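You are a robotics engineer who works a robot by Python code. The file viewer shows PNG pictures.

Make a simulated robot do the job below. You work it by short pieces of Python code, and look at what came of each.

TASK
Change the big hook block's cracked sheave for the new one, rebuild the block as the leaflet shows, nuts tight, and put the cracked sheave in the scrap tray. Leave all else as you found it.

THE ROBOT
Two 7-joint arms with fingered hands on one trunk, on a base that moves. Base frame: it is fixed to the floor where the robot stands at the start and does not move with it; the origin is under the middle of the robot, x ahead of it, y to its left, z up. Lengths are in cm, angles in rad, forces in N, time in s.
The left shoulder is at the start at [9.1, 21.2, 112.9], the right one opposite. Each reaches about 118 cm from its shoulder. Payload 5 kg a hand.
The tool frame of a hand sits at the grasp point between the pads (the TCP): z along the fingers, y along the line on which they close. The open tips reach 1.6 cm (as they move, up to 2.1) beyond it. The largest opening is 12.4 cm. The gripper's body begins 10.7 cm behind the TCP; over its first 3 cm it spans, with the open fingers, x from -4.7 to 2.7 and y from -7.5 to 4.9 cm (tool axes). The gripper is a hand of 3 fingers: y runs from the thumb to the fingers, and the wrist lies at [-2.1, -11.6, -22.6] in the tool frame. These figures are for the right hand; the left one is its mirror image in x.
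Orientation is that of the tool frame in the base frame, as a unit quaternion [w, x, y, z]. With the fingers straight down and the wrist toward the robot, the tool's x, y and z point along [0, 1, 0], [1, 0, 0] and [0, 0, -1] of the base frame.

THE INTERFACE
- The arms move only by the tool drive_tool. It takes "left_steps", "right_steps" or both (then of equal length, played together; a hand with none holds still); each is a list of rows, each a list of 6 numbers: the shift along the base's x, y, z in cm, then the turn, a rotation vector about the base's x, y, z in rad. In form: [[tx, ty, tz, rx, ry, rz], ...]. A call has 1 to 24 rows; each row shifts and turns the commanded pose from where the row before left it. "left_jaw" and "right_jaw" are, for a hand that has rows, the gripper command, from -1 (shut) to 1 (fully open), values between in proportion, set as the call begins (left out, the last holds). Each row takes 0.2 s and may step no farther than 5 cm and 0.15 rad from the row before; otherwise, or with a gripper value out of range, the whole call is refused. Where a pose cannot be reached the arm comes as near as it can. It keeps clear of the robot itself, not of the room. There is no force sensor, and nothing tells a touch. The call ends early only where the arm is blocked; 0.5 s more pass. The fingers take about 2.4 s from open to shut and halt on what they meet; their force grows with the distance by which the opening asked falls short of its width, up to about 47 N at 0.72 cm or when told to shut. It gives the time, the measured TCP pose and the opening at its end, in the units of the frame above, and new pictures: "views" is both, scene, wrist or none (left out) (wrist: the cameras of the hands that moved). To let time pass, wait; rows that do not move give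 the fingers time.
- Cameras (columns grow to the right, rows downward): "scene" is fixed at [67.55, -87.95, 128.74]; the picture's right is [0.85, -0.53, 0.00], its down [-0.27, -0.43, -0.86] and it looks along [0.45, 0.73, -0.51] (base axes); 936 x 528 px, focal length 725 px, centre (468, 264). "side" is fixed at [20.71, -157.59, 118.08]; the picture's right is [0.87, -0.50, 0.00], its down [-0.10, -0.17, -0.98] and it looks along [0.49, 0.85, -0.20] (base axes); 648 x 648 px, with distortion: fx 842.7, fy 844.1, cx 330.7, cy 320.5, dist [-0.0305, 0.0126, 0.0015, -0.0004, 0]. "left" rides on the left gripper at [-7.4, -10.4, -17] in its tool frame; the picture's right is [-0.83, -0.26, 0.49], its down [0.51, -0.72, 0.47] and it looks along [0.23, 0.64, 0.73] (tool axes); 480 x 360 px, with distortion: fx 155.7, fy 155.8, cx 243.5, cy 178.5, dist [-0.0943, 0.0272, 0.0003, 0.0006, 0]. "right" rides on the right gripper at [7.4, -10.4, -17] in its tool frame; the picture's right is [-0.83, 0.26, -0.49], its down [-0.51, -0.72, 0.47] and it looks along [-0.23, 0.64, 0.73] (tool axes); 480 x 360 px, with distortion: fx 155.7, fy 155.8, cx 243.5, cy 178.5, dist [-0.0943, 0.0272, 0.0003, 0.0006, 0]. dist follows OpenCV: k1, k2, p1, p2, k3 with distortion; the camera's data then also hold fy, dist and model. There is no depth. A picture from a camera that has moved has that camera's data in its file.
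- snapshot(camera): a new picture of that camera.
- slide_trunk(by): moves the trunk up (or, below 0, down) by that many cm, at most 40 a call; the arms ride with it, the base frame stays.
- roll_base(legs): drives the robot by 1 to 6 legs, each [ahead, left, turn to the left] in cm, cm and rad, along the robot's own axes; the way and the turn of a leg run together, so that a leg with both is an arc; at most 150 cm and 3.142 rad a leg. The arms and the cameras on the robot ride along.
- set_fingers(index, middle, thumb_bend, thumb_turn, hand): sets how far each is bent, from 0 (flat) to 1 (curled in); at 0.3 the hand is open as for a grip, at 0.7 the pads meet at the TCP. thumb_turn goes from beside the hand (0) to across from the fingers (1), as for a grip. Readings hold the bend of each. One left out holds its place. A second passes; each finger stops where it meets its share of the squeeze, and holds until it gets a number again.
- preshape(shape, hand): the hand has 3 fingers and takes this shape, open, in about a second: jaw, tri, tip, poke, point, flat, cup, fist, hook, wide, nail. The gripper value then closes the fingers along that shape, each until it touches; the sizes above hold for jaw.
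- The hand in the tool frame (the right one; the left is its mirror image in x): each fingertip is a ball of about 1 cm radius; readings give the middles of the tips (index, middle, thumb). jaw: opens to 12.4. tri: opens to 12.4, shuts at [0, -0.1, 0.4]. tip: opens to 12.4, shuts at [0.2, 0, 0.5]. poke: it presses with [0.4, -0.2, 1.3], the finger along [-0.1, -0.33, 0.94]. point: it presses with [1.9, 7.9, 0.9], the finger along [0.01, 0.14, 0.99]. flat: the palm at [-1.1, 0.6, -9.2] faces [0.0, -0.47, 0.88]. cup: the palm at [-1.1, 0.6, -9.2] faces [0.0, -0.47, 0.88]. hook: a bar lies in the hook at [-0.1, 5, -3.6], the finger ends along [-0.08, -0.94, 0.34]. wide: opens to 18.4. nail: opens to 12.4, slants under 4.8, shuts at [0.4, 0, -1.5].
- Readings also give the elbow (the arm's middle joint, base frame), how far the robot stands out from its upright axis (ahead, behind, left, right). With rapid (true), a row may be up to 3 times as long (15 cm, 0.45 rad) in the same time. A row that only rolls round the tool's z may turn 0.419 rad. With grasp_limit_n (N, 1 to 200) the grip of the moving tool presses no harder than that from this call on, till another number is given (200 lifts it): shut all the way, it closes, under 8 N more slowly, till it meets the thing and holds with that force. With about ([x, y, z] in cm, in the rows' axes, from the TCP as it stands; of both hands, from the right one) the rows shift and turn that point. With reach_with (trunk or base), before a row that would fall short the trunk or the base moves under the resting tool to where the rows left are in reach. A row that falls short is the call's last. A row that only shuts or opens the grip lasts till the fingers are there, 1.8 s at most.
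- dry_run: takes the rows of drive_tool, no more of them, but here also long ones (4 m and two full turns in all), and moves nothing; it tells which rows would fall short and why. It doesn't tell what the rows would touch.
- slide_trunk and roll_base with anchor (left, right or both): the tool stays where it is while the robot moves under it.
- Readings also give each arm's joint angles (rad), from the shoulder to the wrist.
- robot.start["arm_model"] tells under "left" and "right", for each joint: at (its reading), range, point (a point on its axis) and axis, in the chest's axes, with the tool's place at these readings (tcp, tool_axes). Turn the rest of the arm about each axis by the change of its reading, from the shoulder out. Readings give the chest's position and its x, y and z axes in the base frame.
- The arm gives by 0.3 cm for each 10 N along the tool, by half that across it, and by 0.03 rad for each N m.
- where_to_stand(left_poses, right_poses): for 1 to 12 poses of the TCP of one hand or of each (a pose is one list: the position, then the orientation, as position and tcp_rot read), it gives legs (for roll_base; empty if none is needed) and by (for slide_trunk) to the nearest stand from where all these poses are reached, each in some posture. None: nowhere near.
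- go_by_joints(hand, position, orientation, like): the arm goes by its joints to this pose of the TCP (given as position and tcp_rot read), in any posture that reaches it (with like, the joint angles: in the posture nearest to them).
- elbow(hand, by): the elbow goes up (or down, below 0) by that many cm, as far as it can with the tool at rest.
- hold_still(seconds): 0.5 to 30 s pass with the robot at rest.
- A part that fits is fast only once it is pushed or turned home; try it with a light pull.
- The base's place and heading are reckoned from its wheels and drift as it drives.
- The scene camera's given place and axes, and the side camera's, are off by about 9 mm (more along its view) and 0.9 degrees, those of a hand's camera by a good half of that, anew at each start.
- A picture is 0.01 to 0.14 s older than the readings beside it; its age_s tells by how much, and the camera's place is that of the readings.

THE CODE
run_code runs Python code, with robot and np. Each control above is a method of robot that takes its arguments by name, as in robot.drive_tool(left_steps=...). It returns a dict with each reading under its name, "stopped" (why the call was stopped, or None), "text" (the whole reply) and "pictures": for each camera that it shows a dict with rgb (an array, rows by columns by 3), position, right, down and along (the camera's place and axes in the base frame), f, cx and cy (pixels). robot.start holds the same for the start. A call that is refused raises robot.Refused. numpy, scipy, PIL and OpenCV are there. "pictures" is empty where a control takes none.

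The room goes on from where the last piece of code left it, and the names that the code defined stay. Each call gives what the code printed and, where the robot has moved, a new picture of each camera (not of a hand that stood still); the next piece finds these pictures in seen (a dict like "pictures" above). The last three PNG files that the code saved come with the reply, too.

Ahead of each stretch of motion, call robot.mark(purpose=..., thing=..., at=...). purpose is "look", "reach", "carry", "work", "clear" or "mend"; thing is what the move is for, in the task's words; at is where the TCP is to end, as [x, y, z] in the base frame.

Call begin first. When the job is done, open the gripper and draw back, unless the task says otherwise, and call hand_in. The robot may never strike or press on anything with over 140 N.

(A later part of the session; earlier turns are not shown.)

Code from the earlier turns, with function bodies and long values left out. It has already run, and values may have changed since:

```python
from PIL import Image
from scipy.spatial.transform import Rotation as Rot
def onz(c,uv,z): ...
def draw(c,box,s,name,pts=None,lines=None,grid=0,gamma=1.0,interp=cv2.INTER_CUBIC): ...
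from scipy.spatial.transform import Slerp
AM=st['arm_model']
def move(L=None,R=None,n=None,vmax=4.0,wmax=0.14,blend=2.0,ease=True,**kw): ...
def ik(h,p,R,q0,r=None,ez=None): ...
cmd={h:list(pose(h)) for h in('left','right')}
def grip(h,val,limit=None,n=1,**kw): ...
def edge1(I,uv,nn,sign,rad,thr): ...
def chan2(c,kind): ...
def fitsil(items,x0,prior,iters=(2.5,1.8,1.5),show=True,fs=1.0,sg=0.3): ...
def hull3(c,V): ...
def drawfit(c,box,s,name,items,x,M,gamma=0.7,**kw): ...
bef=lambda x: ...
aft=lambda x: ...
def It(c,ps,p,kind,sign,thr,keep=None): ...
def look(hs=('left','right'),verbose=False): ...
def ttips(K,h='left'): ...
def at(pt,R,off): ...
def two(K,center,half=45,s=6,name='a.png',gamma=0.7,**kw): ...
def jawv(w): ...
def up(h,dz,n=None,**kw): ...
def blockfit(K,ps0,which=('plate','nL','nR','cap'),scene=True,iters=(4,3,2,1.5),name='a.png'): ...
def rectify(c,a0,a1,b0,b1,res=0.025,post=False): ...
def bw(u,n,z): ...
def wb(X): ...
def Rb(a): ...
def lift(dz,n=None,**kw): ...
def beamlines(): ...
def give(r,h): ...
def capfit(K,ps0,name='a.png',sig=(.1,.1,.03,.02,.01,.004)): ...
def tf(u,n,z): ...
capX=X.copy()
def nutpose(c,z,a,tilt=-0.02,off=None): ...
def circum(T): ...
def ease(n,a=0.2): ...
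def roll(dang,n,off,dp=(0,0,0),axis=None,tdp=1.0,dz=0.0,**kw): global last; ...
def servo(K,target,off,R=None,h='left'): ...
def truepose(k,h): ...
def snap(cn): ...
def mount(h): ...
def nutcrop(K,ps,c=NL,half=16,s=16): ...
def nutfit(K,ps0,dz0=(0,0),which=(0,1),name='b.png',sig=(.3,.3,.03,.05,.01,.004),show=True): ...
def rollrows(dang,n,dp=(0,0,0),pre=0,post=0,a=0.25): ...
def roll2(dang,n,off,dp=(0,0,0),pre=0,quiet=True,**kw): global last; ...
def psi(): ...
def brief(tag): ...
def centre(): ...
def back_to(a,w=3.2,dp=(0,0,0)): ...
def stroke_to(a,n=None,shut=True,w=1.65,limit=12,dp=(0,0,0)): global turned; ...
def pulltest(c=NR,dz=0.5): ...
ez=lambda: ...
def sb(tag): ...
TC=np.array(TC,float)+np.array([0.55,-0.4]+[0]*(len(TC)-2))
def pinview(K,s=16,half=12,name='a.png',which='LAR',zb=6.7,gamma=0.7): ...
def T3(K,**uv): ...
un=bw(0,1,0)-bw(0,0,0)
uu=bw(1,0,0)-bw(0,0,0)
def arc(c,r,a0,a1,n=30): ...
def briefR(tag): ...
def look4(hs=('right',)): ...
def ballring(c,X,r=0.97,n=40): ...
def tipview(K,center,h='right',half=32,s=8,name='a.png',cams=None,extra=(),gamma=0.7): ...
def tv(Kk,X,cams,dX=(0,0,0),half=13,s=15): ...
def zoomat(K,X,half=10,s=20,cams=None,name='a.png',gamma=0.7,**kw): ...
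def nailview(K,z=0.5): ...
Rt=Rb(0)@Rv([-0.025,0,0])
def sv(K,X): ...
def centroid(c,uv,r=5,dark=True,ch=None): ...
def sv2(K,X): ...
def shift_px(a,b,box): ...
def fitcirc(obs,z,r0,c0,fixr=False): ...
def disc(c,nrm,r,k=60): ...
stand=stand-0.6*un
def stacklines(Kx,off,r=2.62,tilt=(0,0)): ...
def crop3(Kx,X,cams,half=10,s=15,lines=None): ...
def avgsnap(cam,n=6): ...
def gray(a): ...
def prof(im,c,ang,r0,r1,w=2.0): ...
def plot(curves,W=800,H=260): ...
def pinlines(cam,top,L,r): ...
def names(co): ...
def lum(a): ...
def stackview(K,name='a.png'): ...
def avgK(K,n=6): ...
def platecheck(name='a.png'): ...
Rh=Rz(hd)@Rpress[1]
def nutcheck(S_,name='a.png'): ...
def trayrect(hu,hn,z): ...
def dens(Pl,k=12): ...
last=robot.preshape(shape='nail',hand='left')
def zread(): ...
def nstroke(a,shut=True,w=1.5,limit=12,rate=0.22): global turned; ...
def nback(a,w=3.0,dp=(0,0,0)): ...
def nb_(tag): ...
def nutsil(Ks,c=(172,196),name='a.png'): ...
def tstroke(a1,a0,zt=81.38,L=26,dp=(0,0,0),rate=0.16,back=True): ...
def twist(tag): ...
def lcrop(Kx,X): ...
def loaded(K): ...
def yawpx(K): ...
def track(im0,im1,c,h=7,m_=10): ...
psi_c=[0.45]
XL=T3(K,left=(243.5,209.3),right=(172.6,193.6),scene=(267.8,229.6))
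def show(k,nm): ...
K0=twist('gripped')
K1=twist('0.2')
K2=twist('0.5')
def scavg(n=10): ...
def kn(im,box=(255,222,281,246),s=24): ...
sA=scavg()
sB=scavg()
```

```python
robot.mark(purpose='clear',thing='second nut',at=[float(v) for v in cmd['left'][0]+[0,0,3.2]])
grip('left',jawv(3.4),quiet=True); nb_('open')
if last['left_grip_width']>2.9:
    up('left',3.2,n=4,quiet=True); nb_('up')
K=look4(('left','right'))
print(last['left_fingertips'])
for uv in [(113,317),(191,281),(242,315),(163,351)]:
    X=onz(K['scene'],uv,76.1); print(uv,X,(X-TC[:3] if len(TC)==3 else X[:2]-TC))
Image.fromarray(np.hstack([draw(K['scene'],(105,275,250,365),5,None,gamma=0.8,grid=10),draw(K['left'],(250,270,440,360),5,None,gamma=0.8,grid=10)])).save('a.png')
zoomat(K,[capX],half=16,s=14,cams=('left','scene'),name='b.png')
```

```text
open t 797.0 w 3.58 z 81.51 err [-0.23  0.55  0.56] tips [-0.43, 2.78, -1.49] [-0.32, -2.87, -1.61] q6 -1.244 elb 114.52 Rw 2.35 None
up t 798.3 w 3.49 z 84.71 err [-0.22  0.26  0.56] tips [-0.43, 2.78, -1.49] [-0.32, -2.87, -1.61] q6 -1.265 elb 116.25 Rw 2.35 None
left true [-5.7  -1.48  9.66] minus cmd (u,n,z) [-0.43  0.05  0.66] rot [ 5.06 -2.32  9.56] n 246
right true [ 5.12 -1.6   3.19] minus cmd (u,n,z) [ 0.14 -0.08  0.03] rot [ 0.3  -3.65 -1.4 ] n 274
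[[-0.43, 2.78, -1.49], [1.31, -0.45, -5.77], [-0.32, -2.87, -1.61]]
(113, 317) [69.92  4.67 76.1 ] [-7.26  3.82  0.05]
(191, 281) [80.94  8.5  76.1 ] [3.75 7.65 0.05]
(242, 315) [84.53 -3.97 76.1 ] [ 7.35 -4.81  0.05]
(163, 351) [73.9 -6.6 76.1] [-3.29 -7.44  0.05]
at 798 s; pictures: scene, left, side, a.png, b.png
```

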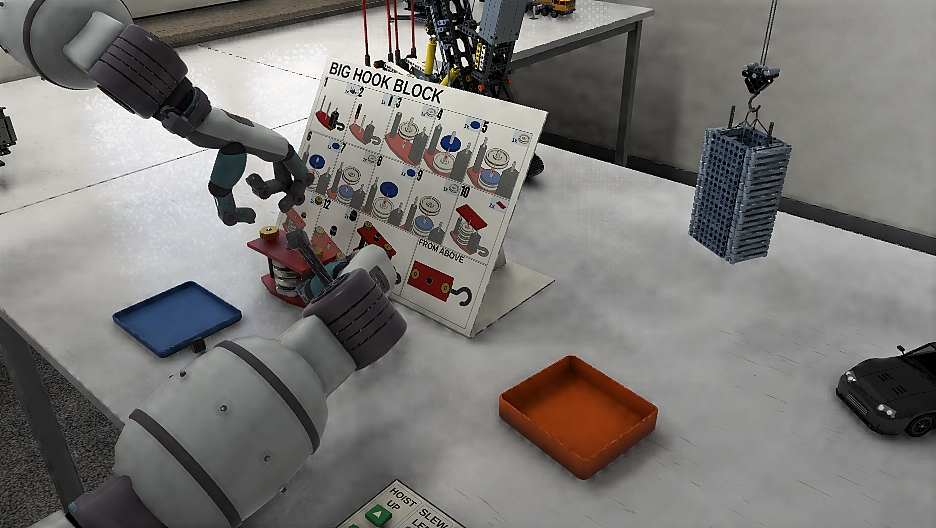

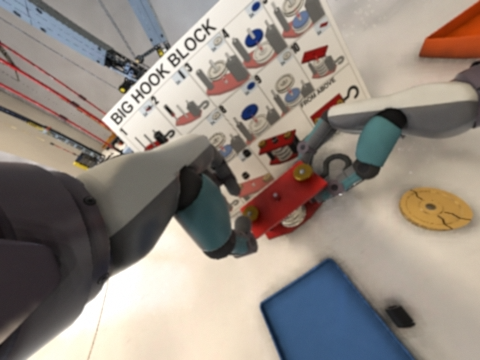

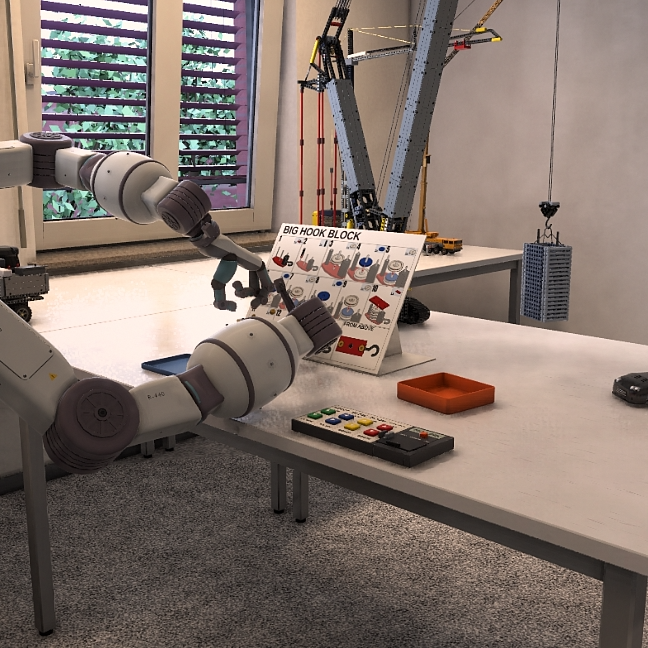

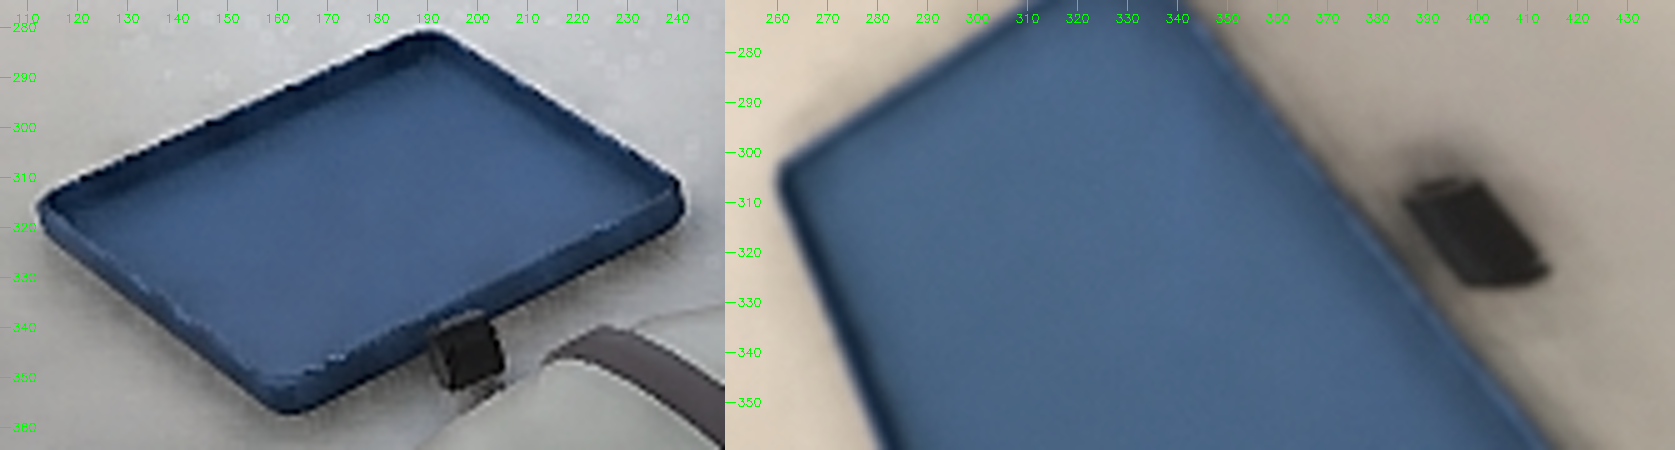

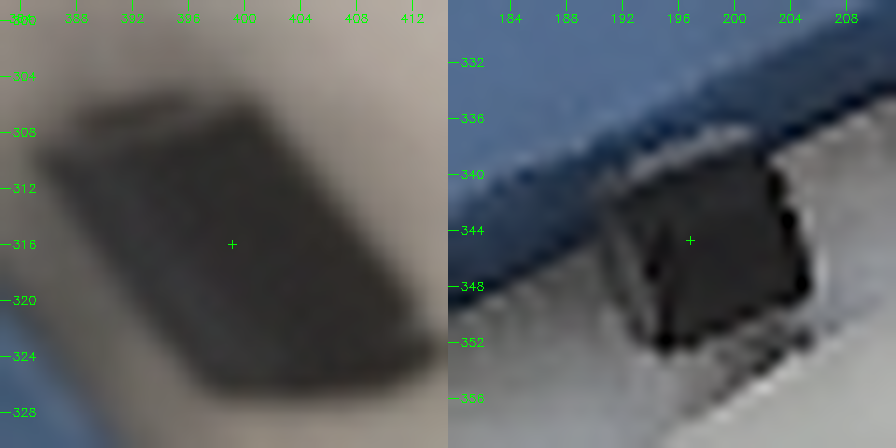

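```python
Z=np.array([0,0,1.])
def Rpick(al,h=0.333):
    u=np.array([np.sin(h),-np.cos(h),0]); n=np.array([np.cos(h),np.sin(h),0])
    z=n*np.sin(al)-Z*np.cos(al); y=-u
    return np.c_[np.cross(y,z),y,z]
def Rplace(al,h=0.333):
    u=np.array([np.sin(h),-np.cos(h),0]); n=np.array([np.cos(h),np.sin(h),0])
    z=-u*np.cos(al)-Z*np.sin(al)
    return np.c_[np.cross(n,z),n,z]
# cap axis fit from the two pictures
def capl(c,ax,L=1.25,r=0.825):
    ax=np.array(ax)/np.linalg.norm(ax)
    return [disc(c+ax*L/2,ax,r),disc(c-ax*L/2,ax,r),disc(c+ax*L/2,ax,0.37)]
zoomat(K,[capX],half=16,s=20,cams=('left','scene'),name='b.png',lines=capl(capX,[np.cos(0.333),np.sin(0.333),0]))
print(stand,cmd['right'][0],uu,un)
for al in (np.radians(45),np.radians(35)):
    Rk=Rpick(al); pk=at(capX+[0,0,0.3],Rk,[0.45,0,-1.5])
    Rq=Rplace(al); pq=at([93.3,-0.2,83.6],Rq,[0.45,0,-1.5])
    print('alpha',al,pk,pq)
    q0=np.array(last['right_joint angles'])
    for p_,R_ in((pk,Rk),(pq,Rq)):
        for ez in (None,95,105):
            q,e,pts=ik('right',p_,R_,q0,ez=ez); print(np.round(q,2),round(e,2),np.round(pts[3],1),np.round(pts[5],1))
print(np.array(AM['right']['range']), last['right_joint angles'], last['right_elbow'])
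al=np.radians(45); Rk=Rpick(al); pk=at(capX+[0,0,0.3],Rk,[0.45,0,-1.5])
move(R=[(stand,Rh),(np.array([90,-14,86.]),Slerp([0,1],Rot.from_matrix([Rh,Rk]))(0.4).as_matrix()),(pk+[0,0,5],Rk),(pk,Rk)],n=24,dry=True)
```

```text
[ 96.72 -11.72  82.4 ] [95.2  -5.45 78.31] [ 0.28 -0.96 -0.01] [ 0.96  0.28 -0.  ]
alpha 0.7853981633974483 [79.1  -6.82 75.51] [93.06  0.5  82.22]
[ 2.4   0.85 -2.33  2.06 -2.86  0.04 -3.  ] 0.0 [ 52.5 -55.2 117.7] [ 69.2 -22.5  93. ]
[ 2.29  0.88 -2.22  2.06 -2.86  0.09 -3.  ] 2.43 [ 52.  -56.1 114.3] [ 68.7 -22.   91.5]
[ 2.34  0.87 -2.27  2.06 -2.86  0.07 -3.  ] 1.35 [ 52.2 -55.8 115.8] [ 68.9 -22.2  92.1]
[ 1.33  0.44 -0.57  1.56 -1.91  1.12 -2.66] 0.0 [ 51.1 -39.6  81.8] [ 87.8 -19.8  96.7]
[ 1.67  0.68 -1.16  1.56 -1.58  0.72 -2.57] 0.0 [ 54.3 -48.8  95. ] [ 87.8 -19.8  96.7]
[ 1.98  0.73 -1.62  1.56 -1.29  0.47 -2.63] 0.0 [ 56.7 -50.2 105. ] [ 87.8 -19.8  96.7]
alpha 0.6108652381980153 [78.96 -6.87 75.28] [92.98  0.72 82.37]
[ 2.58  0.68 -2.54  2.   -2.6  -0.09 -3.  ] 0.0 [ 55.8 -49.4 125.2] [ 72.2 -21.5  95. ]
[ 2.36  0.83 -2.32  2.04 -2.77  0.04 -3.  ] 4.12 [ 53.4 -54.6 116.6] [ 69.5 -21.9  91.3]
[ 2.45  0.78 -2.4   2.01 -2.86 -0.03 -2.85] 2.58 [ 54.4 -53.  119.7] [ 70.8 -22.1  92.5]
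[ 1.29  0.42 -0.52  1.52 -1.76  1.07 -2.7 ] 0.0 [ 49.9 -39.1  80.3] [ 88.5 -21.7  93.6]
[ 1.67  0.7  -1.21  1.52 -1.29  0.62 -2.73] 0.0 [ 53.9 -49.3  95. ] [ 88.5 -21.7  93.6]
[ 1.98  0.73 -1.69  1.52 -0.79  0.39 -3.  ] 0.0 [ 56.6 -50.3 105. ] [ 88.5 -21.7  93.6]
[[-1.15  2.97]
 [-0.4   2.57]
 [-2.57  2.57]
 [ 0.03  2.51]
 [-2.86  2.86]
 [-2.01  2.01]
 [-3.    3.  ]] [1.251, 0.438, -0.445, 1.365, -1.593, 1.079, -2.908] [48.65, -40.16, 79.45]
right hand would fall short: row 6, 7, 8, 9, 10, 11, 12, 13, 14, 15, 16, 17, 18, 19, 20, 21, 22, 23 (row 6: joint 7 at its end (1 is at the shoulder); short by 0.4 cm and 0.087 rad; another posture of the arm reaches the last pose; with reach_with the robot looks for a place from which the rows are in reach)
right fingertips at the last pose, as now bent (base frame): [[77.9, -5.1, 74.7], [79.5, -4.5, 76.4], [79.6, -9.1, 75.2]]
at 798 s; pictures: scene, side, b.png
```

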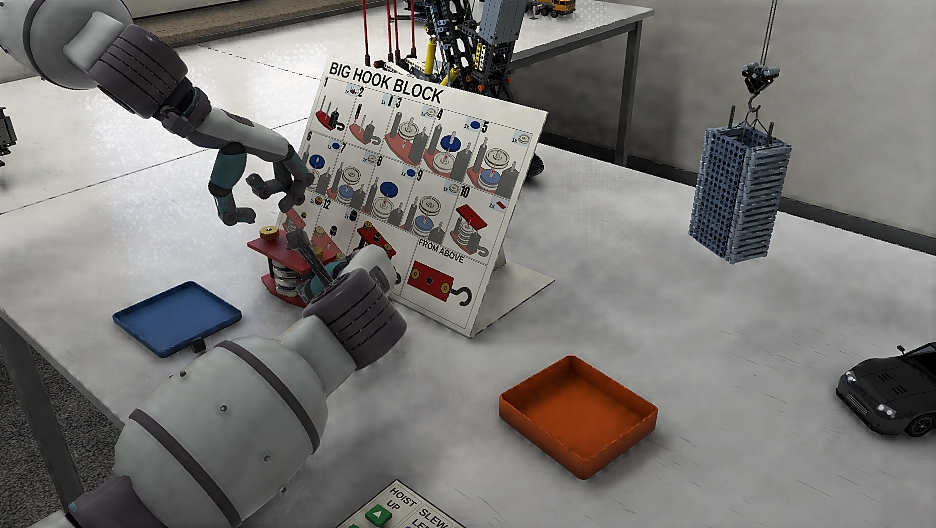

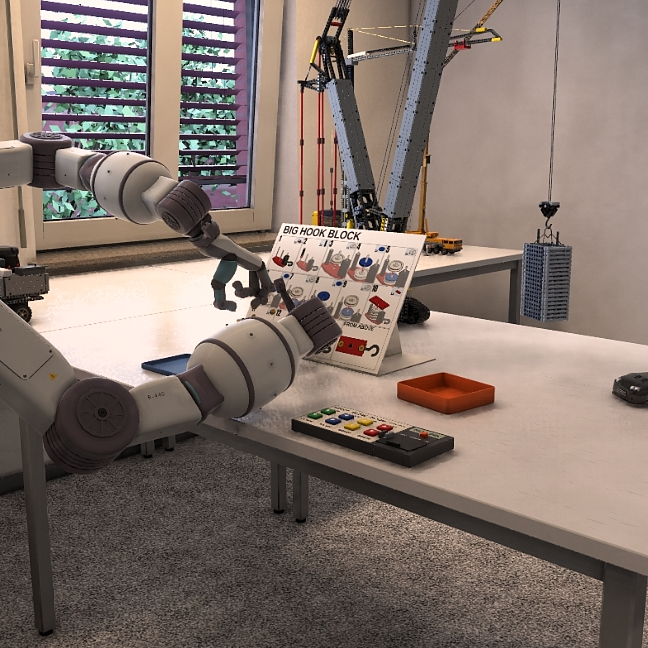

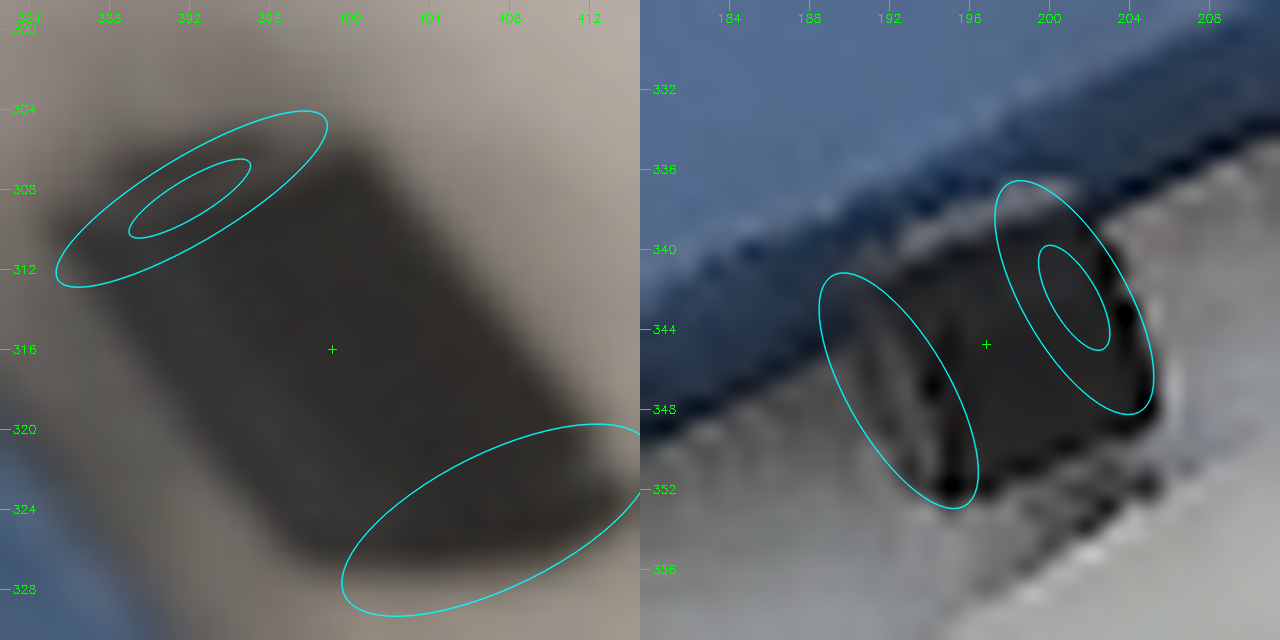

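```python
al=np.radians(45)
Rk=Rpick(al,0.2); pk=at(capX+[0,0,0.3],Rk,[0.45,0,-1.5])
Rq=Rplace(al); pq=at([93.3,-0.2,83.6],Rq,[0.45,0,-1.5])
q0=np.array(last['right_joint angles']); qf=q0.copy(); qf[4]+=np.pi; qf[5]*=-1; qf[6]+=np.pi
for nm,p_,R_ in(('pick',pk,Rk),('place',pq,Rq),('sheave',np.array([87.3,-17.3,75.4]),Rt),('scrap',np.array([110,-42,77.]),Rt)):
    for ez in (None,85,95,105):
        q,e,pts=ik('right',p_,R_,qf,ez=ez); print(nm,np.round(q,2),round(e,2),np.round(pts[3],1),np.round(pts[5],1))
print('left q',last['left_joint angles'])
# mirrored option, left hand
h=0.2; u=np.array([np.sin(h),-np.cos(h),0]); n=np.array([np.cos(h),np.sin(h),0])
z=n*np.sin(al)-Z*np.cos(al); RkL=np.c_[np.cross(u,z),u,z]
z=uu*np.cos(al)-Z*np.sin(al); RqL=np.c_[np.cross(un,z),un,z]
for nm,p_,R_ in(('Lpick',at(capX+[0,0,0.3],RkL,[-0.45,0,-1.5]),RkL),('Lplace',at([93.3,-0.2,83.6],RqL,[-0.45,0,-1.5]),RqL)):
    for ez in (None,95,105):
        q,e,pts=ik('left',p_,R_,np.array(last['left_joint angles']),ez=ez); print(nm,np.round(q,2),round(e,2),np.round(pts[3],1),np.round(pts[5],1))
Kc=avgK(K,8)
rows=[]
for hh,c,L,r in ((0.15,capX+[0.03,0.0,-0.05],1.3,0.75),(0.05,capX+[0.03,0.0,-0.05],1.3,0.75)):
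    rows.append(two({k:Kc[k] for k in('left','scene')},capX,half=16,s=18,name=None,gamma=0.5,lines=capl(c,[np.cos(hh),np.sin(hh),0],L,r)))
rows.append(two({k:Kc[k] for k in('left','scene')},capX,half=16,s=18,name=None,gamma=0.45))
Image.fromarray(np.vstack(rows)).save('a.png')
```

```text
pick [ 1.17  0.84 -0.81  2.11  1.07 -0.82 -1.11] 0.0 [ 39.6 -55.   85.3] [ 67.3 -21.2  93. ]
pick [ 1.16  0.83 -0.8   2.11  1.07 -0.83 -1.12] 0.0 [ 39.5 -54.8  85. ] [ 67.3 -21.2  93. ]
pick [ 1.51  0.97 -1.24  2.11  1.05 -0.59 -0.92] 0.0 [ 43.6 -58.6  95. ] [ 67.3 -21.2  93. ]
pick [ 1.93  0.99 -1.75  2.11  0.91 -0.38 -0.61] 0.0 [ 47.6 -59.  105. ] [ 67.3 -21.2  93. ]
place [ 1.33  0.44 -0.57  1.56  1.23 -1.12  0.48] 0.0 [ 51.1 -39.6  81.8] [ 87.8 -19.8  96.7]
place [ 1.41  0.52 -0.72  1.56  1.32 -1.01  0.52] 0.0 [ 51.9 -43.   85. ] [ 87.8 -19.8  96.7]
place [ 1.67  0.68 -1.16  1.56  1.56 -0.72  0.57] 0.0 [ 54.3 -48.7  95. ] [ 87.8 -19.8  96.7]
place [ 1.98  0.73 -1.62  1.56  1.86 -0.47  0.51] 0.0 [ 56.7 -50.2 105. ] [ 87.8 -19.8  96.7]
sheave [ 1.23  0.68 -0.63  1.91  0.67 -1.35  0.46] 0.0 [ 44.2 -49.7  83.1] [ 76.4 -22.9  97.7]
sheave [ 1.27  0.73 -0.7   1.91  0.69 -1.32  0.5 ] 0.0 [ 44.7 -51.1  85. ] [ 76.4 -22.9  97.7]
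sheave [ 1.56  0.88 -1.11  1.91  0.79 -1.13  0.72] 0.0 [ 47.1 -56.   95. ] [ 76.4 -22.9  97.7]
sheave [ 1.93  0.93 -1.59  1.91  0.85 -0.95  0.91] 0.0 [ 49.6 -57.4 105. ] [ 76.4 -22.9  97.7]
scrap [ 1.64  0.64 -0.69  0.95  1.07 -1.07 -0.24] 0.0 [ 55.  -47.8  94.9] [ 99.1 -47.6  99.3]
scrap [ 1.52  0.26  0.19  0.97  0.37 -1.35 -0.57] 0.34 [ 58.1 -34.   87.5] [ 98.7 -47.4  99.2]
scrap [ 1.65  0.64 -0.7   0.95  1.08 -1.07 -0.24] 0.0 [ 55.  -47.9  95. ] [ 99.1 -47.6  99.3]
scrap [ 1.95  0.77 -1.46  0.95  1.57 -0.79 -0.15] 0.0 [ 55.3 -51.8 105. ] [ 99.1 -47.6  99.3]
left q [2.279, 0.572, -1.827, 1.796, 0.939, -1.265, 1.504]
Lpick [ 2.34  0.42 -2.23  2.11  0.15 -0.88  0.85] 0.0 [ 63.9  38.  118. ] [62.7  1.5 93. ]
Lpick [ 1.73  0.6  -1.56  2.11  0.29 -1.02  0.13] 0.0 [56.9 45.4 95. ] [62.7  1.5 93. ]
Lpick [ 2.02  0.57 -1.87  2.11  0.25 -0.95  0.42] 0.0 [ 60.8  44.1 105. ] [62.7  1.5 93. ]
Lplace [ 1.88  0.74 -1.54  1.86  0.53 -0.79  2.05] 0.0 [ 55.6  50.7 101.7] [77.5 12.6 96.7]
Lplace [ 1.67  0.71 -1.27  1.86  0.55 -0.88  1.86] 0.0 [53.6 49.8 95. ] [77.5 12.6 96.7]
Lplace [ 1.98  0.73 -1.67  1.86  0.52 -0.75  2.15] 0.0 [ 56.4  50.6 105. ] [77.5 12.6 96.7]
at 798 s; pictures: a.png
```

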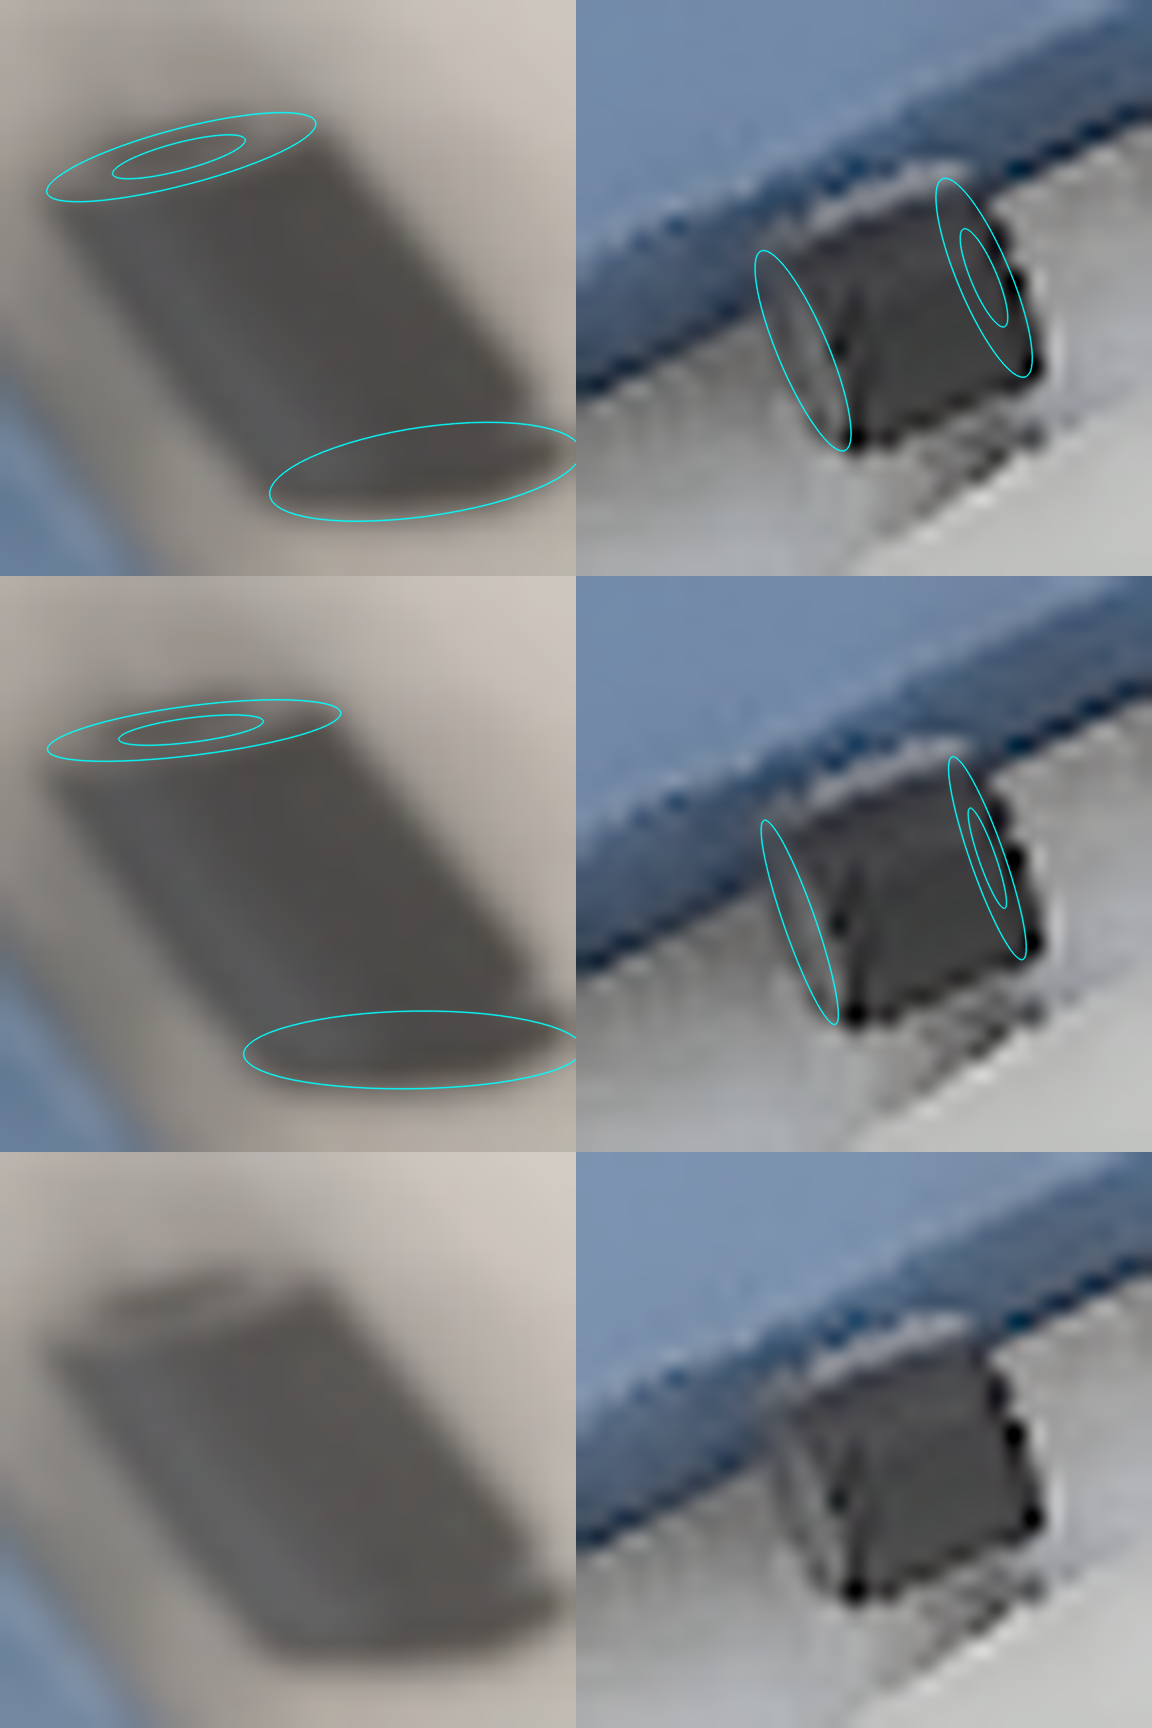

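```python
def un_(h): return np.array([np.sin(h),-np.cos(h),0]),np.array([np.cos(h),np.sin(h),0])
def RpickL(al,h):
    u,n=un_(h); z=n*np.sin(al)-Z*np.cos(al); return np.c_[np.cross(u,z),u,z]
def RplaceL(al,h):
    u,n=un_(h); z=u*np.cos(al)-Z*np.sin(al); return np.c_[np.cross(n,z),n,z]
AL=np.radians(40); RkL=RpickL(AL,0.14)
a_=onz(K['scene'],(130,306.5),76.12); b_=onz(K['scene'],(180,283.5),76.12); print('left wall',a_,b_,np.arctan2(*(b_-a_)[1::-1]))
c1=onz(K['scene'],(175,345.5),76.12); c2=onz(K['scene'],(232,317),76.12); print('right wall',c1,c2)
ut,nt=un_(np.arctan2(*(b_-a_)[1::-1]))
print('tray u extents',(a_-TC)@ut,(c1-TC)@ut,(c2-TC)@ut,'cap',(capX-TC)@ut,(capX-TC)@nt)
wallL=TC+ut*((a_-TC)@ut); wallL[2]=76.12; print(wallL)
hov=wallL-0.5*ut+[0,0,5.2]
way=[(cmd['left'][0]+[-5,0.5,1.0],Slerp([0,1],Rot.from_matrix([cmd['left'][1],RkL]))(0.22).as_matrix()),(hov,RkL)]
r=move(L=way,dry=True)
if 'fall short' not in r['text'] or 'would fall short' not in r['text']:
    robot.mark(purpose='reach',thing='blue tray beside the fallen cap',at=[float(v) for v in hov])
    move(L=way,quiet=True); nb_('hover')
    last=robot.preshape(shape='tip',hand='left'); print(last['left_fingertips'])
    K=look4(('left','right'))
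```

```text
left wall [72.3   6.1  76.12] [79.44  8.6  76.12] 0.33628369377784934
right wall [75.42 -6.24 76.12] [83.27 -3.76 76.12]
tray u extents -6.578641465915824 6.105981437717295 6.350641308701032 cap 7.865889161182633 -2.10098366674688
[75.02  7.05 76.12]
every row is in reach
left fingertips at the last pose, as now bent (base frame): [[73.8, 5.2, 82.8], [72.0, 8.1, 87.1], [73.0, 10.6, 82.9]]
hover t 802.0 w 3.49 z 81.89 err [-0.22  0.45  0.57] tips [-0.43, 2.78, -1.49] [-0.32, -2.87, -1.61] q6 -0.641 elb 118.96 Rw 2.41 None
[[0.04, 7.03, 0.31], [1.31, -0.45, -5.77], [-0.09, -7.04, 0.28]]
left true [-14.14 -17.01   6.83] minus cmd (u,n,z) [-0.62  0.01  0.66] rot [-6.48 -0.89  8.11] n 44
right true [ 5.13 -1.6   3.19] minus cmd (u,n,z) [ 0.15 -0.08  0.03] rot [ 0.25 -3.34 -1.21] n 280
at 804 s; pictures: scene, left, side
```

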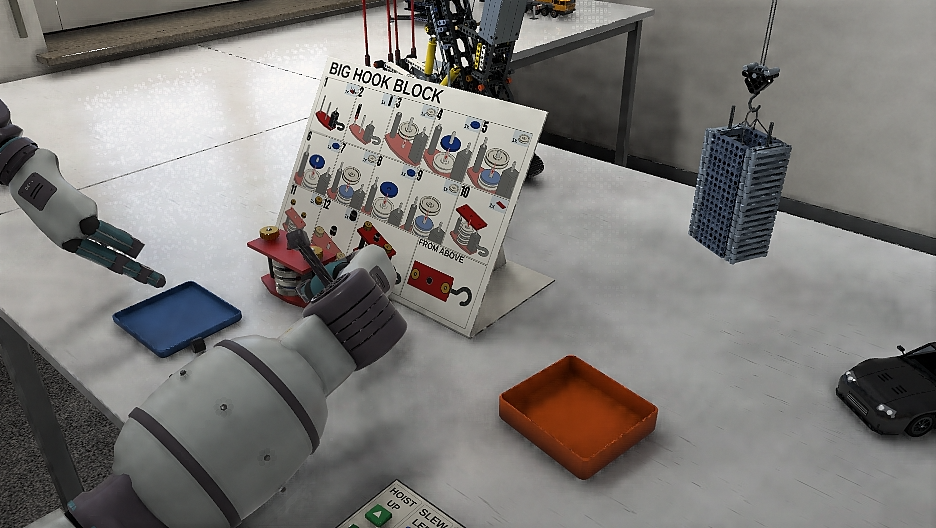

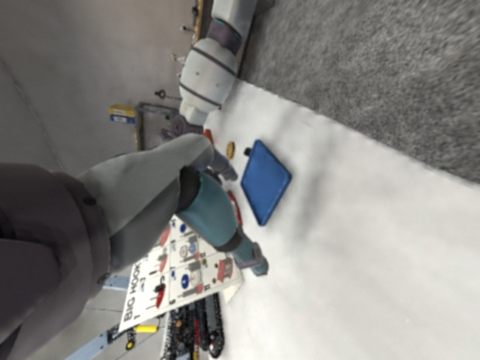

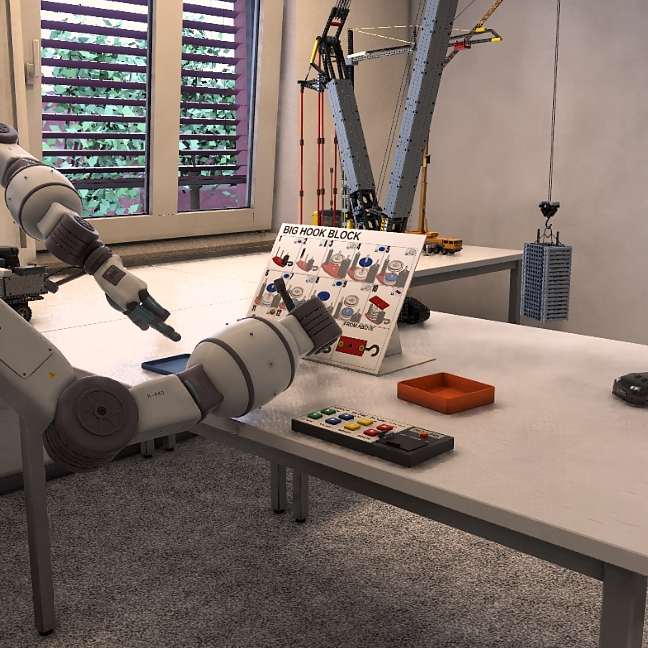

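```python
p1=wallL+0.1*ut-0.2*nt; p1[2]=76.5
move(L=[(p1,RkL)],n=10,lj=jawv(3.0),grasp_limit_n=8,quiet=True); nb_('astride'); print(last['left_fingertips'])
K=look4(('left',))
print(ttips(K,'left'))
e=last['left_position'][2]-cmd['left'][0][2]
if e<0.72 and last['left_grip_width']<3.4:
    p2=p1-3.9*ut
    robot.mark(purpose='work',thing='blue tray beside the fallen cap',at=[float(v) for v in p2])
    move(L=[(p2,RkL)],n=7,quiet=True); nb_('slid')
    K=look4(('left',))
Image.fromarray(np.hstack([draw(K['scene'],(80,255,250,365),5,None,gamma=0.8,grid=10),draw(K['left'],(190,130,300,240),5,None,gamma=0.8,grid=10)])).save('a.png')
```

```text
astride t 808.1 w 3.33 z 77.0 err [-0.21  0.59  0.5 ] tips [-0.15, 2.46, 0.46] [0.03, -2.62, 0.31] q6 -0.66 elb 114.83 Rw 2.41 None
[[-0.15, 2.46, 0.46], [1.31, -0.45, -5.77], [0.03, -2.62, 0.31]]
left true [-13.52 -17.21   1.97] minus cmd (u,n,z) [-0.6  -0.02  0.62] rot [-4.89 -0.79  9.17] n 43
[[75.21  5.05 76.68]
 [71.92  7.53 82.38]
 [74.49 10.09 76.89]]
slid t 809.8 w 2.82 z 77.15 err [-0.28  0.51  0.65] tips [-0.15, 2.49, 0.51] [-0.03, -2.59, 0.42] q6 -0.609 elb 114.95 Rw 2.41 None
left true [-17.45 -17.31   2.04] minus cmd (u,n,z) [-0.63  0.01  0.69] rot [-6.22 -2.18  8.4 ] n 29
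at 810 s; pictures: scene, left, side, a.png
```

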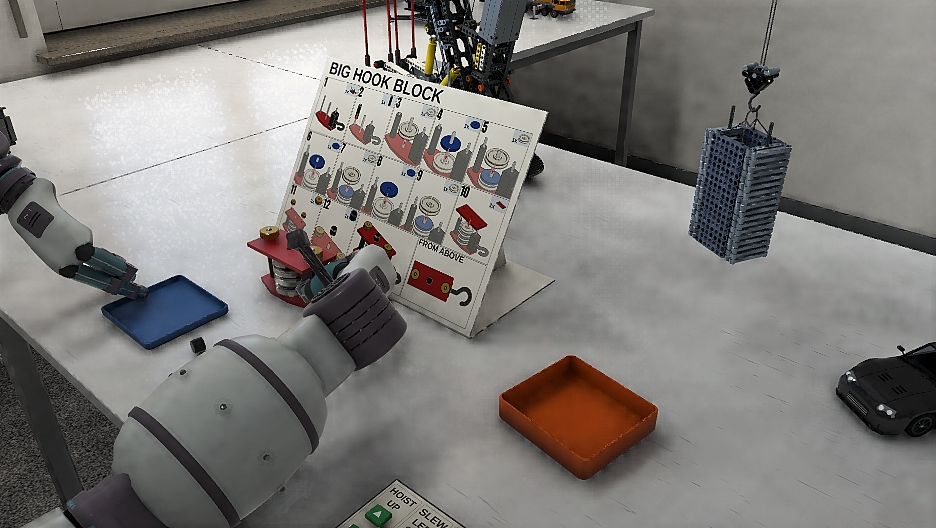

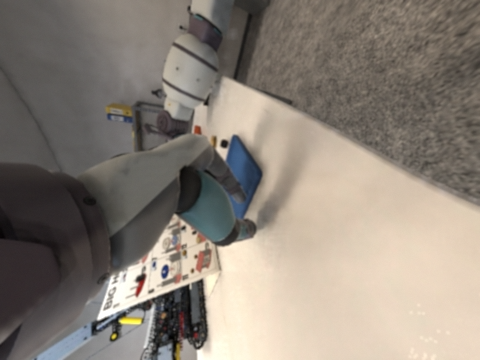

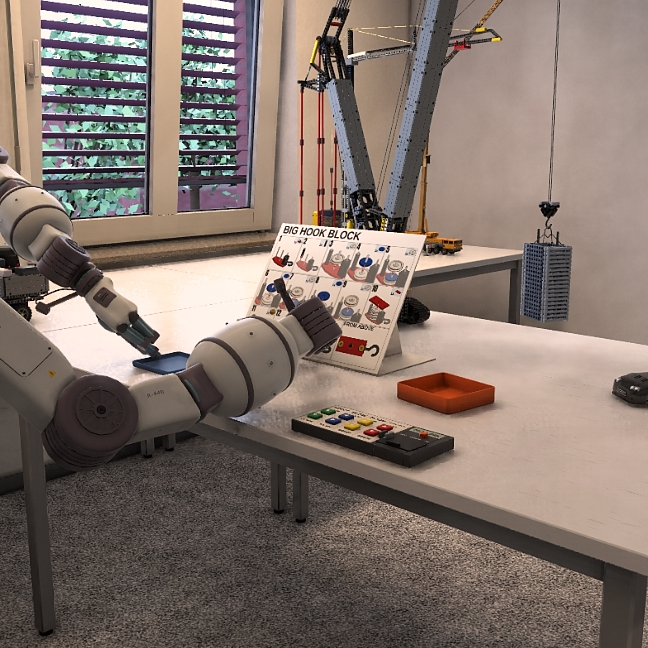

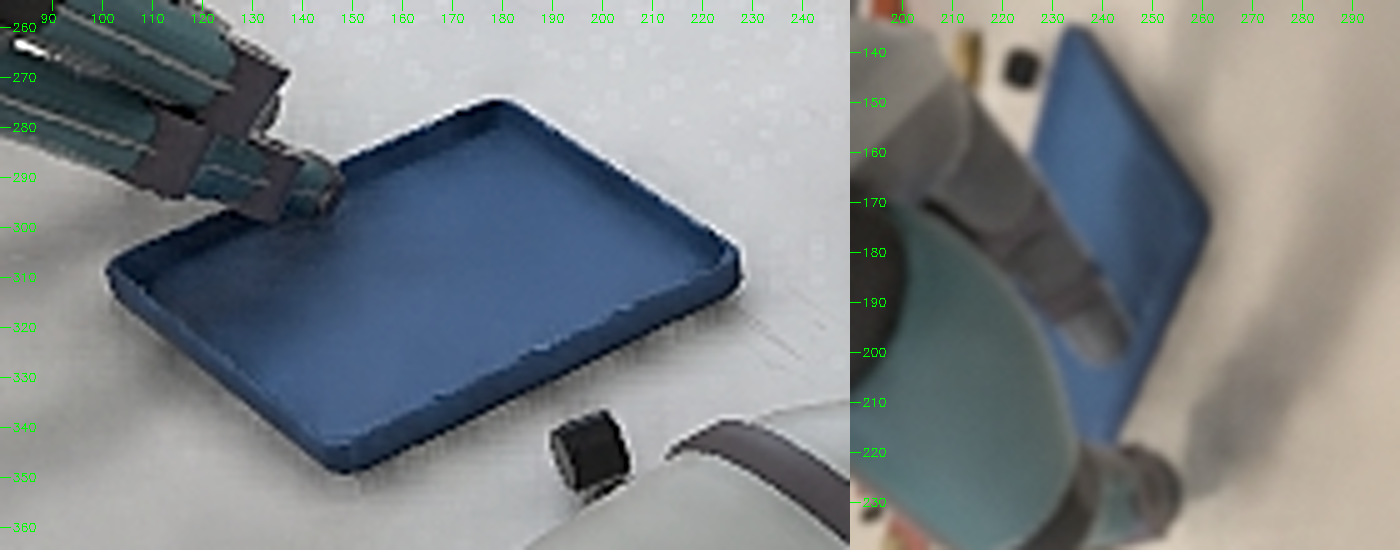

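```python
for uv in [(179,275),(227.5,305.5),(148,344),(101,309)]: print(onz(K['scene'],uv,76.12))
capG=capX+[0.03,0,-0.05]
TIPC=np.array([-0.07,-0.06,0.45])
tg=np.r_[capG[:2],78.4]
w=servo(K,tg,TIPC,RkL)
p0=cmd['left'][0]
robot.mark(purpose='reach',thing='cap',at=[float(v) for v in w[0]])
move(L=[(p0+0.6*ut+[0,0,2.4],RkL),(w[0]-3*ut+[0,0,0.8],RkL),w],n=10,blend=1.0,lj=jawv(2.8),quiet=True); nb_('over cap')
K=look4(('left',)); tt=ttips(K,'left'); print(tt,(tt[0]+tt[2])/2-capG)
def balls(K,h='left',r=1.0,cams=('left','scene')):
    tt=ttips(K,h); out={}
    return {c:[disc(t,(t-np.array(K[c]['position']))/np.linalg.norm(t-np.array(K[c]['position'])),r) for t in (tt[0],tt[2])] for c in cams}
def capview(K,c,ax,X=None,half=24,s=12,cams=('left','scene'),lines=True,gamma=0.55,h='left'):
    b=balls(K,h,cams=cams); X=c if X is None else X
    return np.hstack([two({k:K[k]},X,half=half,s=s,name=None,gamma=gamma,grid=4,lines=(b[k]+capl(c,ax,1.3,0.75)) if lines else []) for k in cams])
axc=np.array([np.cos(0.14),np.sin(0.14),-0.06])
Image.fromarray(np.vstack([capview(K,capG,axc,capG+[0,0,1]),capview(K,capG,axc,capG+[0,0,1],lines=False)])).save('a.png')
```

```text
[79.87 11.1  76.12]
[83.55 -0.68 76.12]
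[72.62 -4.12 76.12]
[68.87  7.54 76.12]
over cap t 812.1 w 2.73 z 78.66 err [-0.28  0.51  0.56] tips [-0.2, 2.37, 0.5] [-0.03, -2.51, 0.43] q6 -0.817 elb 115.32 Rw 2.41 None
left true [  1.66 -18.83   3.73] minus cmd (u,n,z) [-0.48  0.06  0.78] rot [-4.24 -1.29 12.14] n 83
[[78.22 -9.82 78.38]
 [74.95 -7.44 84.14]
 [77.57 -4.98 78.52]] [ 0.07 -0.12  2.55]
at 812 s; pictures: scene, left, side, a.png
```

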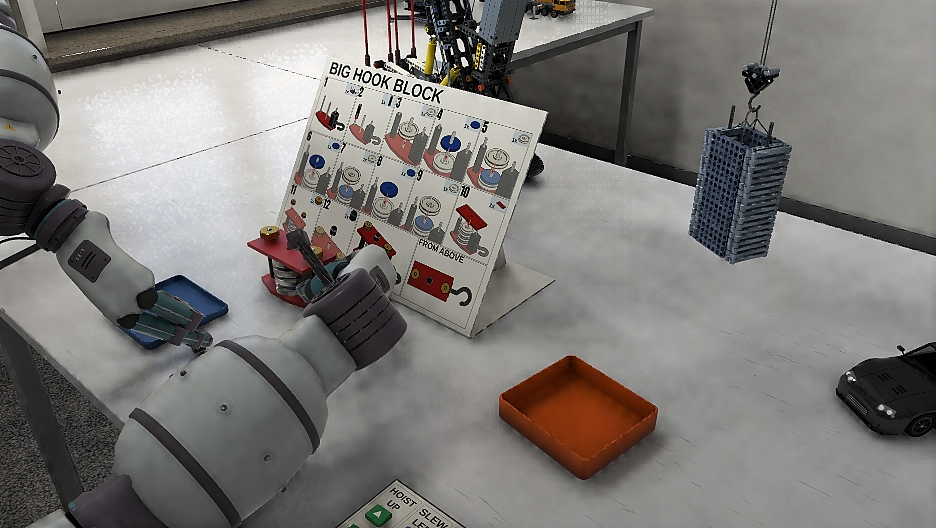

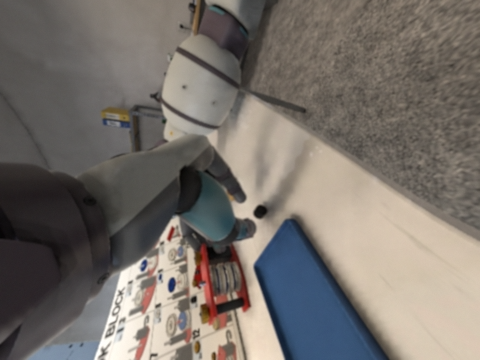

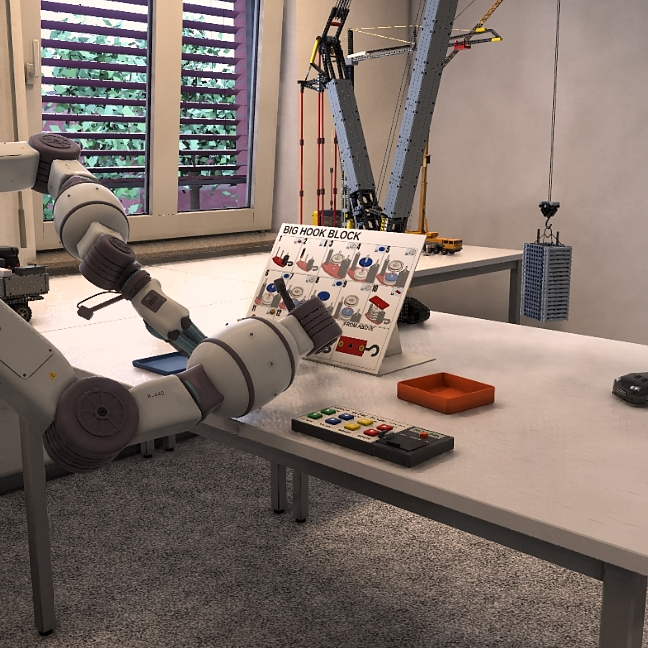

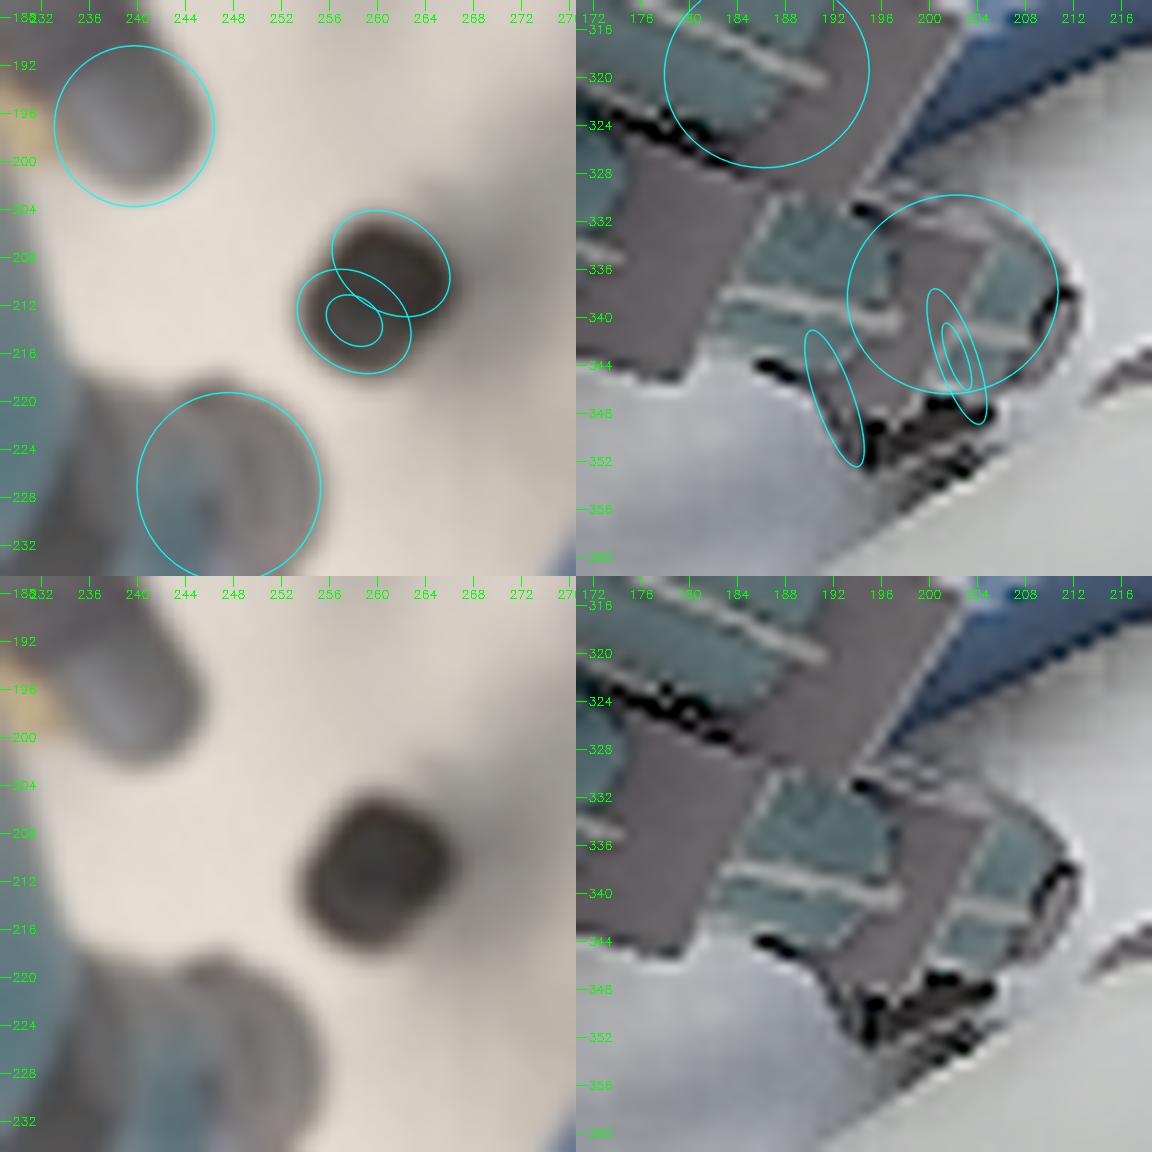

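```python
tt=ttips(K,'left'); mid=(tt[0]+tt[2])/2
tg=np.r_[capG[:2],76.17]
p=cmd['left'][0]+(tg-mid)+0.06*un_(0.14)[0]
print(p-cmd['left'][0])
move(L=[(p,RkL)],n=6,quiet=True); nb_('down')
K=look4(('left',)); tt=ttips(K,'left'); print(tt,(tt[0]+tt[2])/2-capG)
Image.fromarray(np.vstack([capview(K,capG,axc,capG),capview(K,capG,axc,capG,lines=False)])).save('a.png')
```

```text
[-0.06  0.06 -2.28]
down t 813.5 w 2.73 z 76.55 err [-0.26  0.48  0.73] tips [-0.2, 2.37, 0.5] [-0.03, -2.51, 0.43] q6 -0.812 elb 113.23 Rw 2.41 None
left true [  1.48 -18.84   1.56] minus cmd (u,n,z) [-0.59  0.09  0.89] rot [-7.34 -3.31  9.15] n 74
[[78.15 -9.65 76.21]
 [74.87 -7.24 81.96]
 [77.51 -4.81 76.34]] [0.   0.05 0.38]
at 814 s; pictures: scene, left, side, a.png
```

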